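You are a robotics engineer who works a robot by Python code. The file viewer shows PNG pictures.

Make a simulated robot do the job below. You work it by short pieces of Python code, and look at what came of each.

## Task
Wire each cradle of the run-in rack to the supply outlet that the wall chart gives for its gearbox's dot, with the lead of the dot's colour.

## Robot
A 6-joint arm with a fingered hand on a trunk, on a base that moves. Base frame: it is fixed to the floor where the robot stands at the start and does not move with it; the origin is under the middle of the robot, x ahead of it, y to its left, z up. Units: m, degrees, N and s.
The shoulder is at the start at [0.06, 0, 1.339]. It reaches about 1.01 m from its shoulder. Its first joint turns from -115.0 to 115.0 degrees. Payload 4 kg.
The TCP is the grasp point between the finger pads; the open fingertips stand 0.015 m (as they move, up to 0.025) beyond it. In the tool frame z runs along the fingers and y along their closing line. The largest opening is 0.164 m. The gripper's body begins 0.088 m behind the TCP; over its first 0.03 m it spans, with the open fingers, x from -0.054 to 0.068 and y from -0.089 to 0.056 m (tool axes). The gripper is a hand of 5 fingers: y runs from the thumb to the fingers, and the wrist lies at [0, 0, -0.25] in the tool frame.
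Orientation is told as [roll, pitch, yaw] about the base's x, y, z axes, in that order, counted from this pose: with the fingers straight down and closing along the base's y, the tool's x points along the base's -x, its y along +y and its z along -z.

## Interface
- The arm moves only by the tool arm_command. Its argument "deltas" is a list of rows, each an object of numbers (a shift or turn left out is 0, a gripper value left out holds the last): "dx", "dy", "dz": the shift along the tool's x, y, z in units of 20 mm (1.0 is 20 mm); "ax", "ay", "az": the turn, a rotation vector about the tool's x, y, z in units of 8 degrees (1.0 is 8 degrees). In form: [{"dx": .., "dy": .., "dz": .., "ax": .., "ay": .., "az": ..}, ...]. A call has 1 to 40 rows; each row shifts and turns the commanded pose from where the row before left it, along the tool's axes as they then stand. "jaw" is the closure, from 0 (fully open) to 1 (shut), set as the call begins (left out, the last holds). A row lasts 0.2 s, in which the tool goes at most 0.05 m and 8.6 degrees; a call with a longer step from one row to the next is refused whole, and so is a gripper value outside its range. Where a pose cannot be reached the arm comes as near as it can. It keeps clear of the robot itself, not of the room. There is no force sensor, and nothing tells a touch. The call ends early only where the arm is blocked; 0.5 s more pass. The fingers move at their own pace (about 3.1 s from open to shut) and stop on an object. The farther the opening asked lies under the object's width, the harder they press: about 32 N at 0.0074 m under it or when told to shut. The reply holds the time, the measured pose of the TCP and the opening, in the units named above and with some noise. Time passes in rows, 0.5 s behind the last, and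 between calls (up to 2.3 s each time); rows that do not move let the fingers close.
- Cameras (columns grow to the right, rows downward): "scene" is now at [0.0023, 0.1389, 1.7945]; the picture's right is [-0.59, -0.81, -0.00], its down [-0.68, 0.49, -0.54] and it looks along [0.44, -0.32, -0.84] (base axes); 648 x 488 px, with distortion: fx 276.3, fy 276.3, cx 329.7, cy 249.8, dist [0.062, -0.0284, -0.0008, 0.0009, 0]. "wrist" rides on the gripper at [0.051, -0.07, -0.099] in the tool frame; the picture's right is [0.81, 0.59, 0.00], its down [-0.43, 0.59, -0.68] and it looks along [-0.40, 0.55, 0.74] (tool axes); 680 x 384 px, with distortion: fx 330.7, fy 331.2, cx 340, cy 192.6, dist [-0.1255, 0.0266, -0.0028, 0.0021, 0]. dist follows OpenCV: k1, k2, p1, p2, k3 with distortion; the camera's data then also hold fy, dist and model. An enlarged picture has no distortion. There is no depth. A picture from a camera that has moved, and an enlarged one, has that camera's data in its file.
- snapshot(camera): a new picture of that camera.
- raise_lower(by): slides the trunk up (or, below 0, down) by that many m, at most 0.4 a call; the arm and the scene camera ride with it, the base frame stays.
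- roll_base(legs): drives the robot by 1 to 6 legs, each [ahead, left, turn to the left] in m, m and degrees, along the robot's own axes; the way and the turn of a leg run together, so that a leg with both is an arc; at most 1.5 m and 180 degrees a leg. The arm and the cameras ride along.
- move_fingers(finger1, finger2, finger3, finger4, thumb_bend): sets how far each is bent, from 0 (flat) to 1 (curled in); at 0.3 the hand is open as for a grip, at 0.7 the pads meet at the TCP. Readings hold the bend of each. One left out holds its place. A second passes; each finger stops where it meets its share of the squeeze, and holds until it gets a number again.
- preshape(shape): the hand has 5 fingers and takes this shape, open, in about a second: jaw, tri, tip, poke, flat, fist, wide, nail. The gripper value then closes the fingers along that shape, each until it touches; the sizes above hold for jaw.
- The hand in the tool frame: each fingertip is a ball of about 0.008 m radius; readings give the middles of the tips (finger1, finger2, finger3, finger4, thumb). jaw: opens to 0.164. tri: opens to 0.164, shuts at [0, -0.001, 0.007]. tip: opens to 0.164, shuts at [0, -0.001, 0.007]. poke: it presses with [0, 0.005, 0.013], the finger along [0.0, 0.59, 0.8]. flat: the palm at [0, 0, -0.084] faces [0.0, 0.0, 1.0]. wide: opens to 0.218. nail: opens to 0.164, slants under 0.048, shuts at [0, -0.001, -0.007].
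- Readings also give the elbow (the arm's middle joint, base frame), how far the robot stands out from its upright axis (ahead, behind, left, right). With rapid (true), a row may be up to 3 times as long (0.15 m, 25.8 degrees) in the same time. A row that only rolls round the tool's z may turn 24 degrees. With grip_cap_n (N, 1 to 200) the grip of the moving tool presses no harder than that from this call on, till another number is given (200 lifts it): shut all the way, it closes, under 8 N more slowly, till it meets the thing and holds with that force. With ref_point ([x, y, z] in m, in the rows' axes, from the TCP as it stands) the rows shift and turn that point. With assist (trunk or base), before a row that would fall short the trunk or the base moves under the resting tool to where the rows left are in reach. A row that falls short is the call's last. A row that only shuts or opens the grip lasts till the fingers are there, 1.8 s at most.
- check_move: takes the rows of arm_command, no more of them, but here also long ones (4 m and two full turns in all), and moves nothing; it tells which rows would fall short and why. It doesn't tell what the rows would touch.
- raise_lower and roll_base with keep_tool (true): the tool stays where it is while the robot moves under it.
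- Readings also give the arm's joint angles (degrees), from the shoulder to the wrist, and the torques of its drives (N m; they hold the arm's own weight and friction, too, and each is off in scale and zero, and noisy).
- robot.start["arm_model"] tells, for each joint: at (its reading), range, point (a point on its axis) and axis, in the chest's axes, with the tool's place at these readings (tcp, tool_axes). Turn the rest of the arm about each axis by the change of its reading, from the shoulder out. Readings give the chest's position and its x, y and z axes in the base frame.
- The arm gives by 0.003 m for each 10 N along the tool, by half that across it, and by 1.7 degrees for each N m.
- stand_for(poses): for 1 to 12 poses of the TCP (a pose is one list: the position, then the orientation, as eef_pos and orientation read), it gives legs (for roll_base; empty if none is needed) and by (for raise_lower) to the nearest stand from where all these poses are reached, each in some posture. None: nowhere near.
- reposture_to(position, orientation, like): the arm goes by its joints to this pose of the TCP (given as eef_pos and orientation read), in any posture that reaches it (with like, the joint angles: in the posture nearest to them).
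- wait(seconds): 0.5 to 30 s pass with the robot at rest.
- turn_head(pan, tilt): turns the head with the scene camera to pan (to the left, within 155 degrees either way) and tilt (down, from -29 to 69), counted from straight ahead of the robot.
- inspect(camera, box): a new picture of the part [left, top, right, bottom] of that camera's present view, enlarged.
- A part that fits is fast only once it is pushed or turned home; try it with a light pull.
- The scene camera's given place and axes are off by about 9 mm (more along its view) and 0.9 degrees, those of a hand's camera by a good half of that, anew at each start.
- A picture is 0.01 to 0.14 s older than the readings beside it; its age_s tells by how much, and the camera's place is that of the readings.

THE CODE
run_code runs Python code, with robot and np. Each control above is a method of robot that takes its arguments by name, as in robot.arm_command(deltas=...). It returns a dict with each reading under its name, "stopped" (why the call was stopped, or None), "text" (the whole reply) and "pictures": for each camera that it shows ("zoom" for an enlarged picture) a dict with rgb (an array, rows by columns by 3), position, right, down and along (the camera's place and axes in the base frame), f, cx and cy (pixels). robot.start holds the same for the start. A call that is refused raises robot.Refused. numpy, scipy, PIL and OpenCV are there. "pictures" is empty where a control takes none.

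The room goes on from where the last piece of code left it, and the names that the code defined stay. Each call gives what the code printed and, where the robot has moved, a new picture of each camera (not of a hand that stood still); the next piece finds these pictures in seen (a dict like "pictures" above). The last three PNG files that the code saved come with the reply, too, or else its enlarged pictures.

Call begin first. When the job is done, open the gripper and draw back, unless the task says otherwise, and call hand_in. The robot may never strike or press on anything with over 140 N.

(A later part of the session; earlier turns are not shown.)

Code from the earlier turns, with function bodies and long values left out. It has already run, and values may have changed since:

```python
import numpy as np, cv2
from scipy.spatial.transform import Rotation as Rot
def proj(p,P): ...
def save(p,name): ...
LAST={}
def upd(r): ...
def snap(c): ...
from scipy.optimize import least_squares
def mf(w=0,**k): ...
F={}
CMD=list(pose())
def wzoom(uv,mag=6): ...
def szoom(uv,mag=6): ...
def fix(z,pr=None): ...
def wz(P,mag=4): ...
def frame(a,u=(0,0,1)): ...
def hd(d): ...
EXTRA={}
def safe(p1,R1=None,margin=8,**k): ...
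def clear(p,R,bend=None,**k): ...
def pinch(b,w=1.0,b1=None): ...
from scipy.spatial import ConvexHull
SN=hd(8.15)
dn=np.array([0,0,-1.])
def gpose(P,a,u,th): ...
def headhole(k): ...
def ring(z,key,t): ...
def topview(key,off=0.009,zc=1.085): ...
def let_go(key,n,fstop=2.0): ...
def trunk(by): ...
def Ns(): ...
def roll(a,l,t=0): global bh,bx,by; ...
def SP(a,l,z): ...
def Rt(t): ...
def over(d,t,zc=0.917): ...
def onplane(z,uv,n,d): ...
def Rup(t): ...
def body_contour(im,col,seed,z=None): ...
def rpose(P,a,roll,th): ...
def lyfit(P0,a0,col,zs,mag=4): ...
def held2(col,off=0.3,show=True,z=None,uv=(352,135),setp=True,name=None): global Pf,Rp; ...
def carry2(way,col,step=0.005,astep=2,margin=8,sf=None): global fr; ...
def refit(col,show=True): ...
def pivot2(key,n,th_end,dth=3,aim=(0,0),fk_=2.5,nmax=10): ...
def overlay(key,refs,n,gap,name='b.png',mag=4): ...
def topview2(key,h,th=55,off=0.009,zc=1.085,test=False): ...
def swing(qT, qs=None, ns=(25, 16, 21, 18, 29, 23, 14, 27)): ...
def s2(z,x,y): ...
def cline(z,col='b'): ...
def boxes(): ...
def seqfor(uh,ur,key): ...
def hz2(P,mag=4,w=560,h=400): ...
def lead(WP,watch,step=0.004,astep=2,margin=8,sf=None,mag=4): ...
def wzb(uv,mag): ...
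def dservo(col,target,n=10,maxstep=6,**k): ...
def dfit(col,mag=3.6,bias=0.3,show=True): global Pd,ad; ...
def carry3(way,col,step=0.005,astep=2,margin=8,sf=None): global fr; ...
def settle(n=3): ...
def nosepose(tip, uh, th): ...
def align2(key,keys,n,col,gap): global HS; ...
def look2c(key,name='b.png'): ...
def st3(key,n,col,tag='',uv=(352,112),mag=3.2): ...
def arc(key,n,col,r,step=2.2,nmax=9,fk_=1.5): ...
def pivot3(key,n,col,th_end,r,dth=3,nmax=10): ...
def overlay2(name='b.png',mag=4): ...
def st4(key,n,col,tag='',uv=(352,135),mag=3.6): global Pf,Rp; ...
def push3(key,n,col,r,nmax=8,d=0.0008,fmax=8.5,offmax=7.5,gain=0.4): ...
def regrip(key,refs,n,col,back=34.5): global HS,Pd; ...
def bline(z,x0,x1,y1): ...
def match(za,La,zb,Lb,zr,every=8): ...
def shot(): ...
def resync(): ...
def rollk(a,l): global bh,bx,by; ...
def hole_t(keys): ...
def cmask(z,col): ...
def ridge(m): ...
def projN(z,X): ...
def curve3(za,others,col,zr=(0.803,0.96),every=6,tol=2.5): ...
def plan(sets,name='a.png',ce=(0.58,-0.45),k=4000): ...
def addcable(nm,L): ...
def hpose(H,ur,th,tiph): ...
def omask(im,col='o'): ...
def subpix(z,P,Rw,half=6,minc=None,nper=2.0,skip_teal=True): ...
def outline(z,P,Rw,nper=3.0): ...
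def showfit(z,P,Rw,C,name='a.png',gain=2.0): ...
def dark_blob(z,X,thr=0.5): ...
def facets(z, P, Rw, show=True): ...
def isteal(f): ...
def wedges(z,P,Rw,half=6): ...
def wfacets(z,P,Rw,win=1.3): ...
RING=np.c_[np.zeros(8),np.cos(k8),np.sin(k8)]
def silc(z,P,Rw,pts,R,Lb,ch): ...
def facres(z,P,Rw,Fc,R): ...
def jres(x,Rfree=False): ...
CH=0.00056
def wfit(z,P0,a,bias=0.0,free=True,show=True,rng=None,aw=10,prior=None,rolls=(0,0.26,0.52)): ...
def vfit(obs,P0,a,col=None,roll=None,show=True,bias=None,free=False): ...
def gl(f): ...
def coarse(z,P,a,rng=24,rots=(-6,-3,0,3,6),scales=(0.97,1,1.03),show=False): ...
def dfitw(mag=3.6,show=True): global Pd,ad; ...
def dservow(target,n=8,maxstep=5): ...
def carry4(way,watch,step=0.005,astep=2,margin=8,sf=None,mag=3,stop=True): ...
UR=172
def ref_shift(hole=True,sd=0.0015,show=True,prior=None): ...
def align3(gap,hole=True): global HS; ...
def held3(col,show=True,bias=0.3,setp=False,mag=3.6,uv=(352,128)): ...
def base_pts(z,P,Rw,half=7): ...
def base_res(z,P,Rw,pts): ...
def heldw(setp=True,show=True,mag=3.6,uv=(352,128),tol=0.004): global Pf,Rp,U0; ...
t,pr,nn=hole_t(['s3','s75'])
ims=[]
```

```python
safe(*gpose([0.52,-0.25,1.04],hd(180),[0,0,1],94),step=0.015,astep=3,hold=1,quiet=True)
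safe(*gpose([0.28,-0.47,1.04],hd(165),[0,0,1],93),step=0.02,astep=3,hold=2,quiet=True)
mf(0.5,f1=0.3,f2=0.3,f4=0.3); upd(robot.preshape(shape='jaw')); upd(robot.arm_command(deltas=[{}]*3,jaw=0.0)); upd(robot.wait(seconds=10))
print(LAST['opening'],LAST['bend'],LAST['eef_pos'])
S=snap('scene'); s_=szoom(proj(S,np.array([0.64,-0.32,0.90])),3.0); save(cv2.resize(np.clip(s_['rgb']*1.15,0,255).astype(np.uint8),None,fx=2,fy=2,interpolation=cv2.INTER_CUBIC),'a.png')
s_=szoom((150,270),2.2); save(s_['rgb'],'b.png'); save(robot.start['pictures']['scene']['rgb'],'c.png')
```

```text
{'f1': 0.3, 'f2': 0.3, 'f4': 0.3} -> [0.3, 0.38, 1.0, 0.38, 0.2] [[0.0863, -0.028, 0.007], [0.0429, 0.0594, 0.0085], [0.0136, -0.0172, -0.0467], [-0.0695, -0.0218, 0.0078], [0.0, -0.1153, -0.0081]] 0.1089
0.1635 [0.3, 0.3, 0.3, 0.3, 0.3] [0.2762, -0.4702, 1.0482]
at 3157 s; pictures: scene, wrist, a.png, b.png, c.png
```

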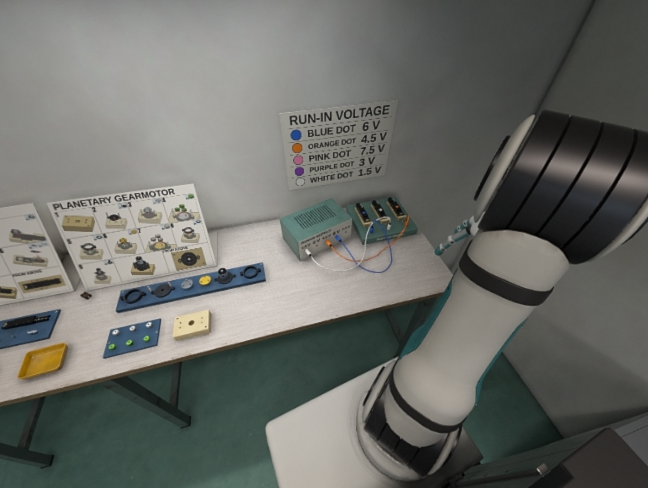

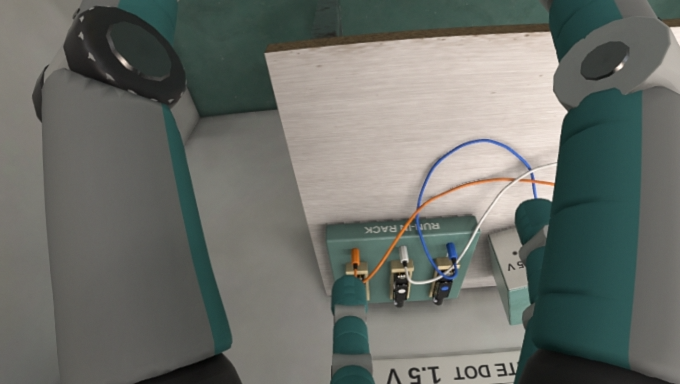

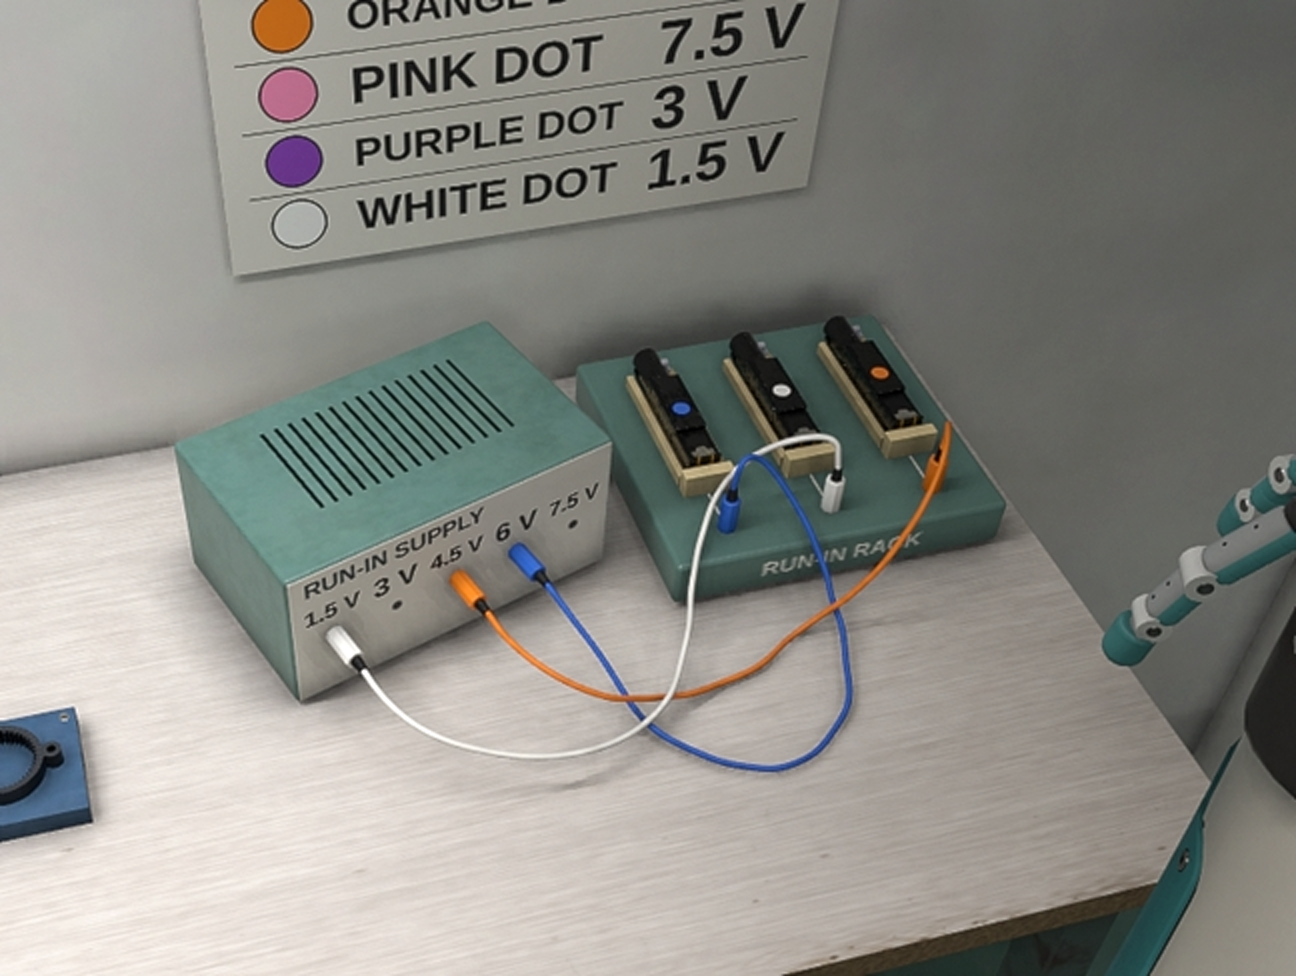

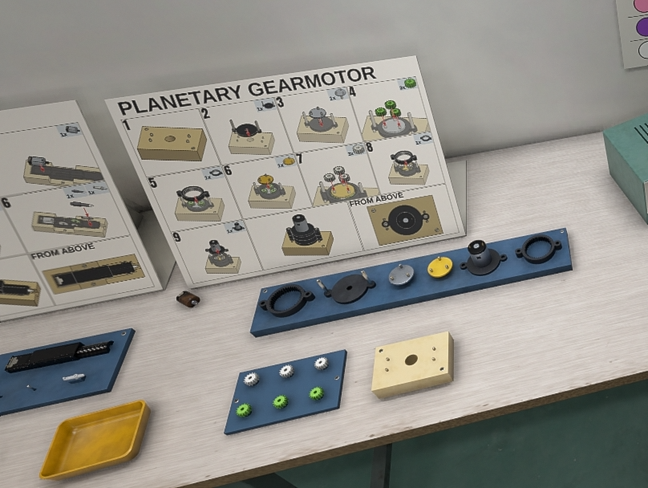

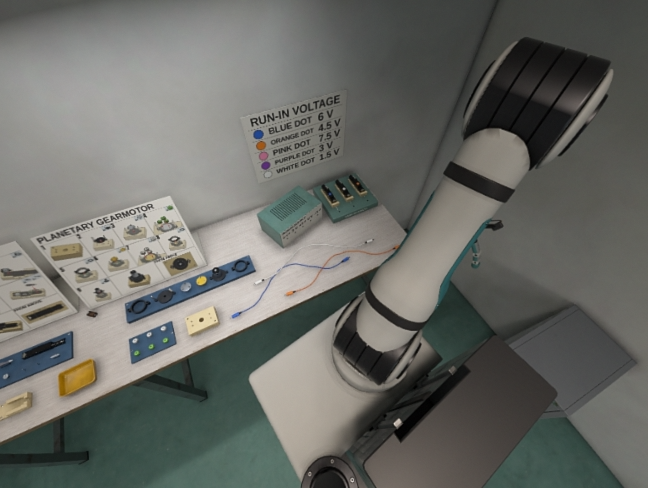

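Request:
hand_in()

```text
Handed in.
```

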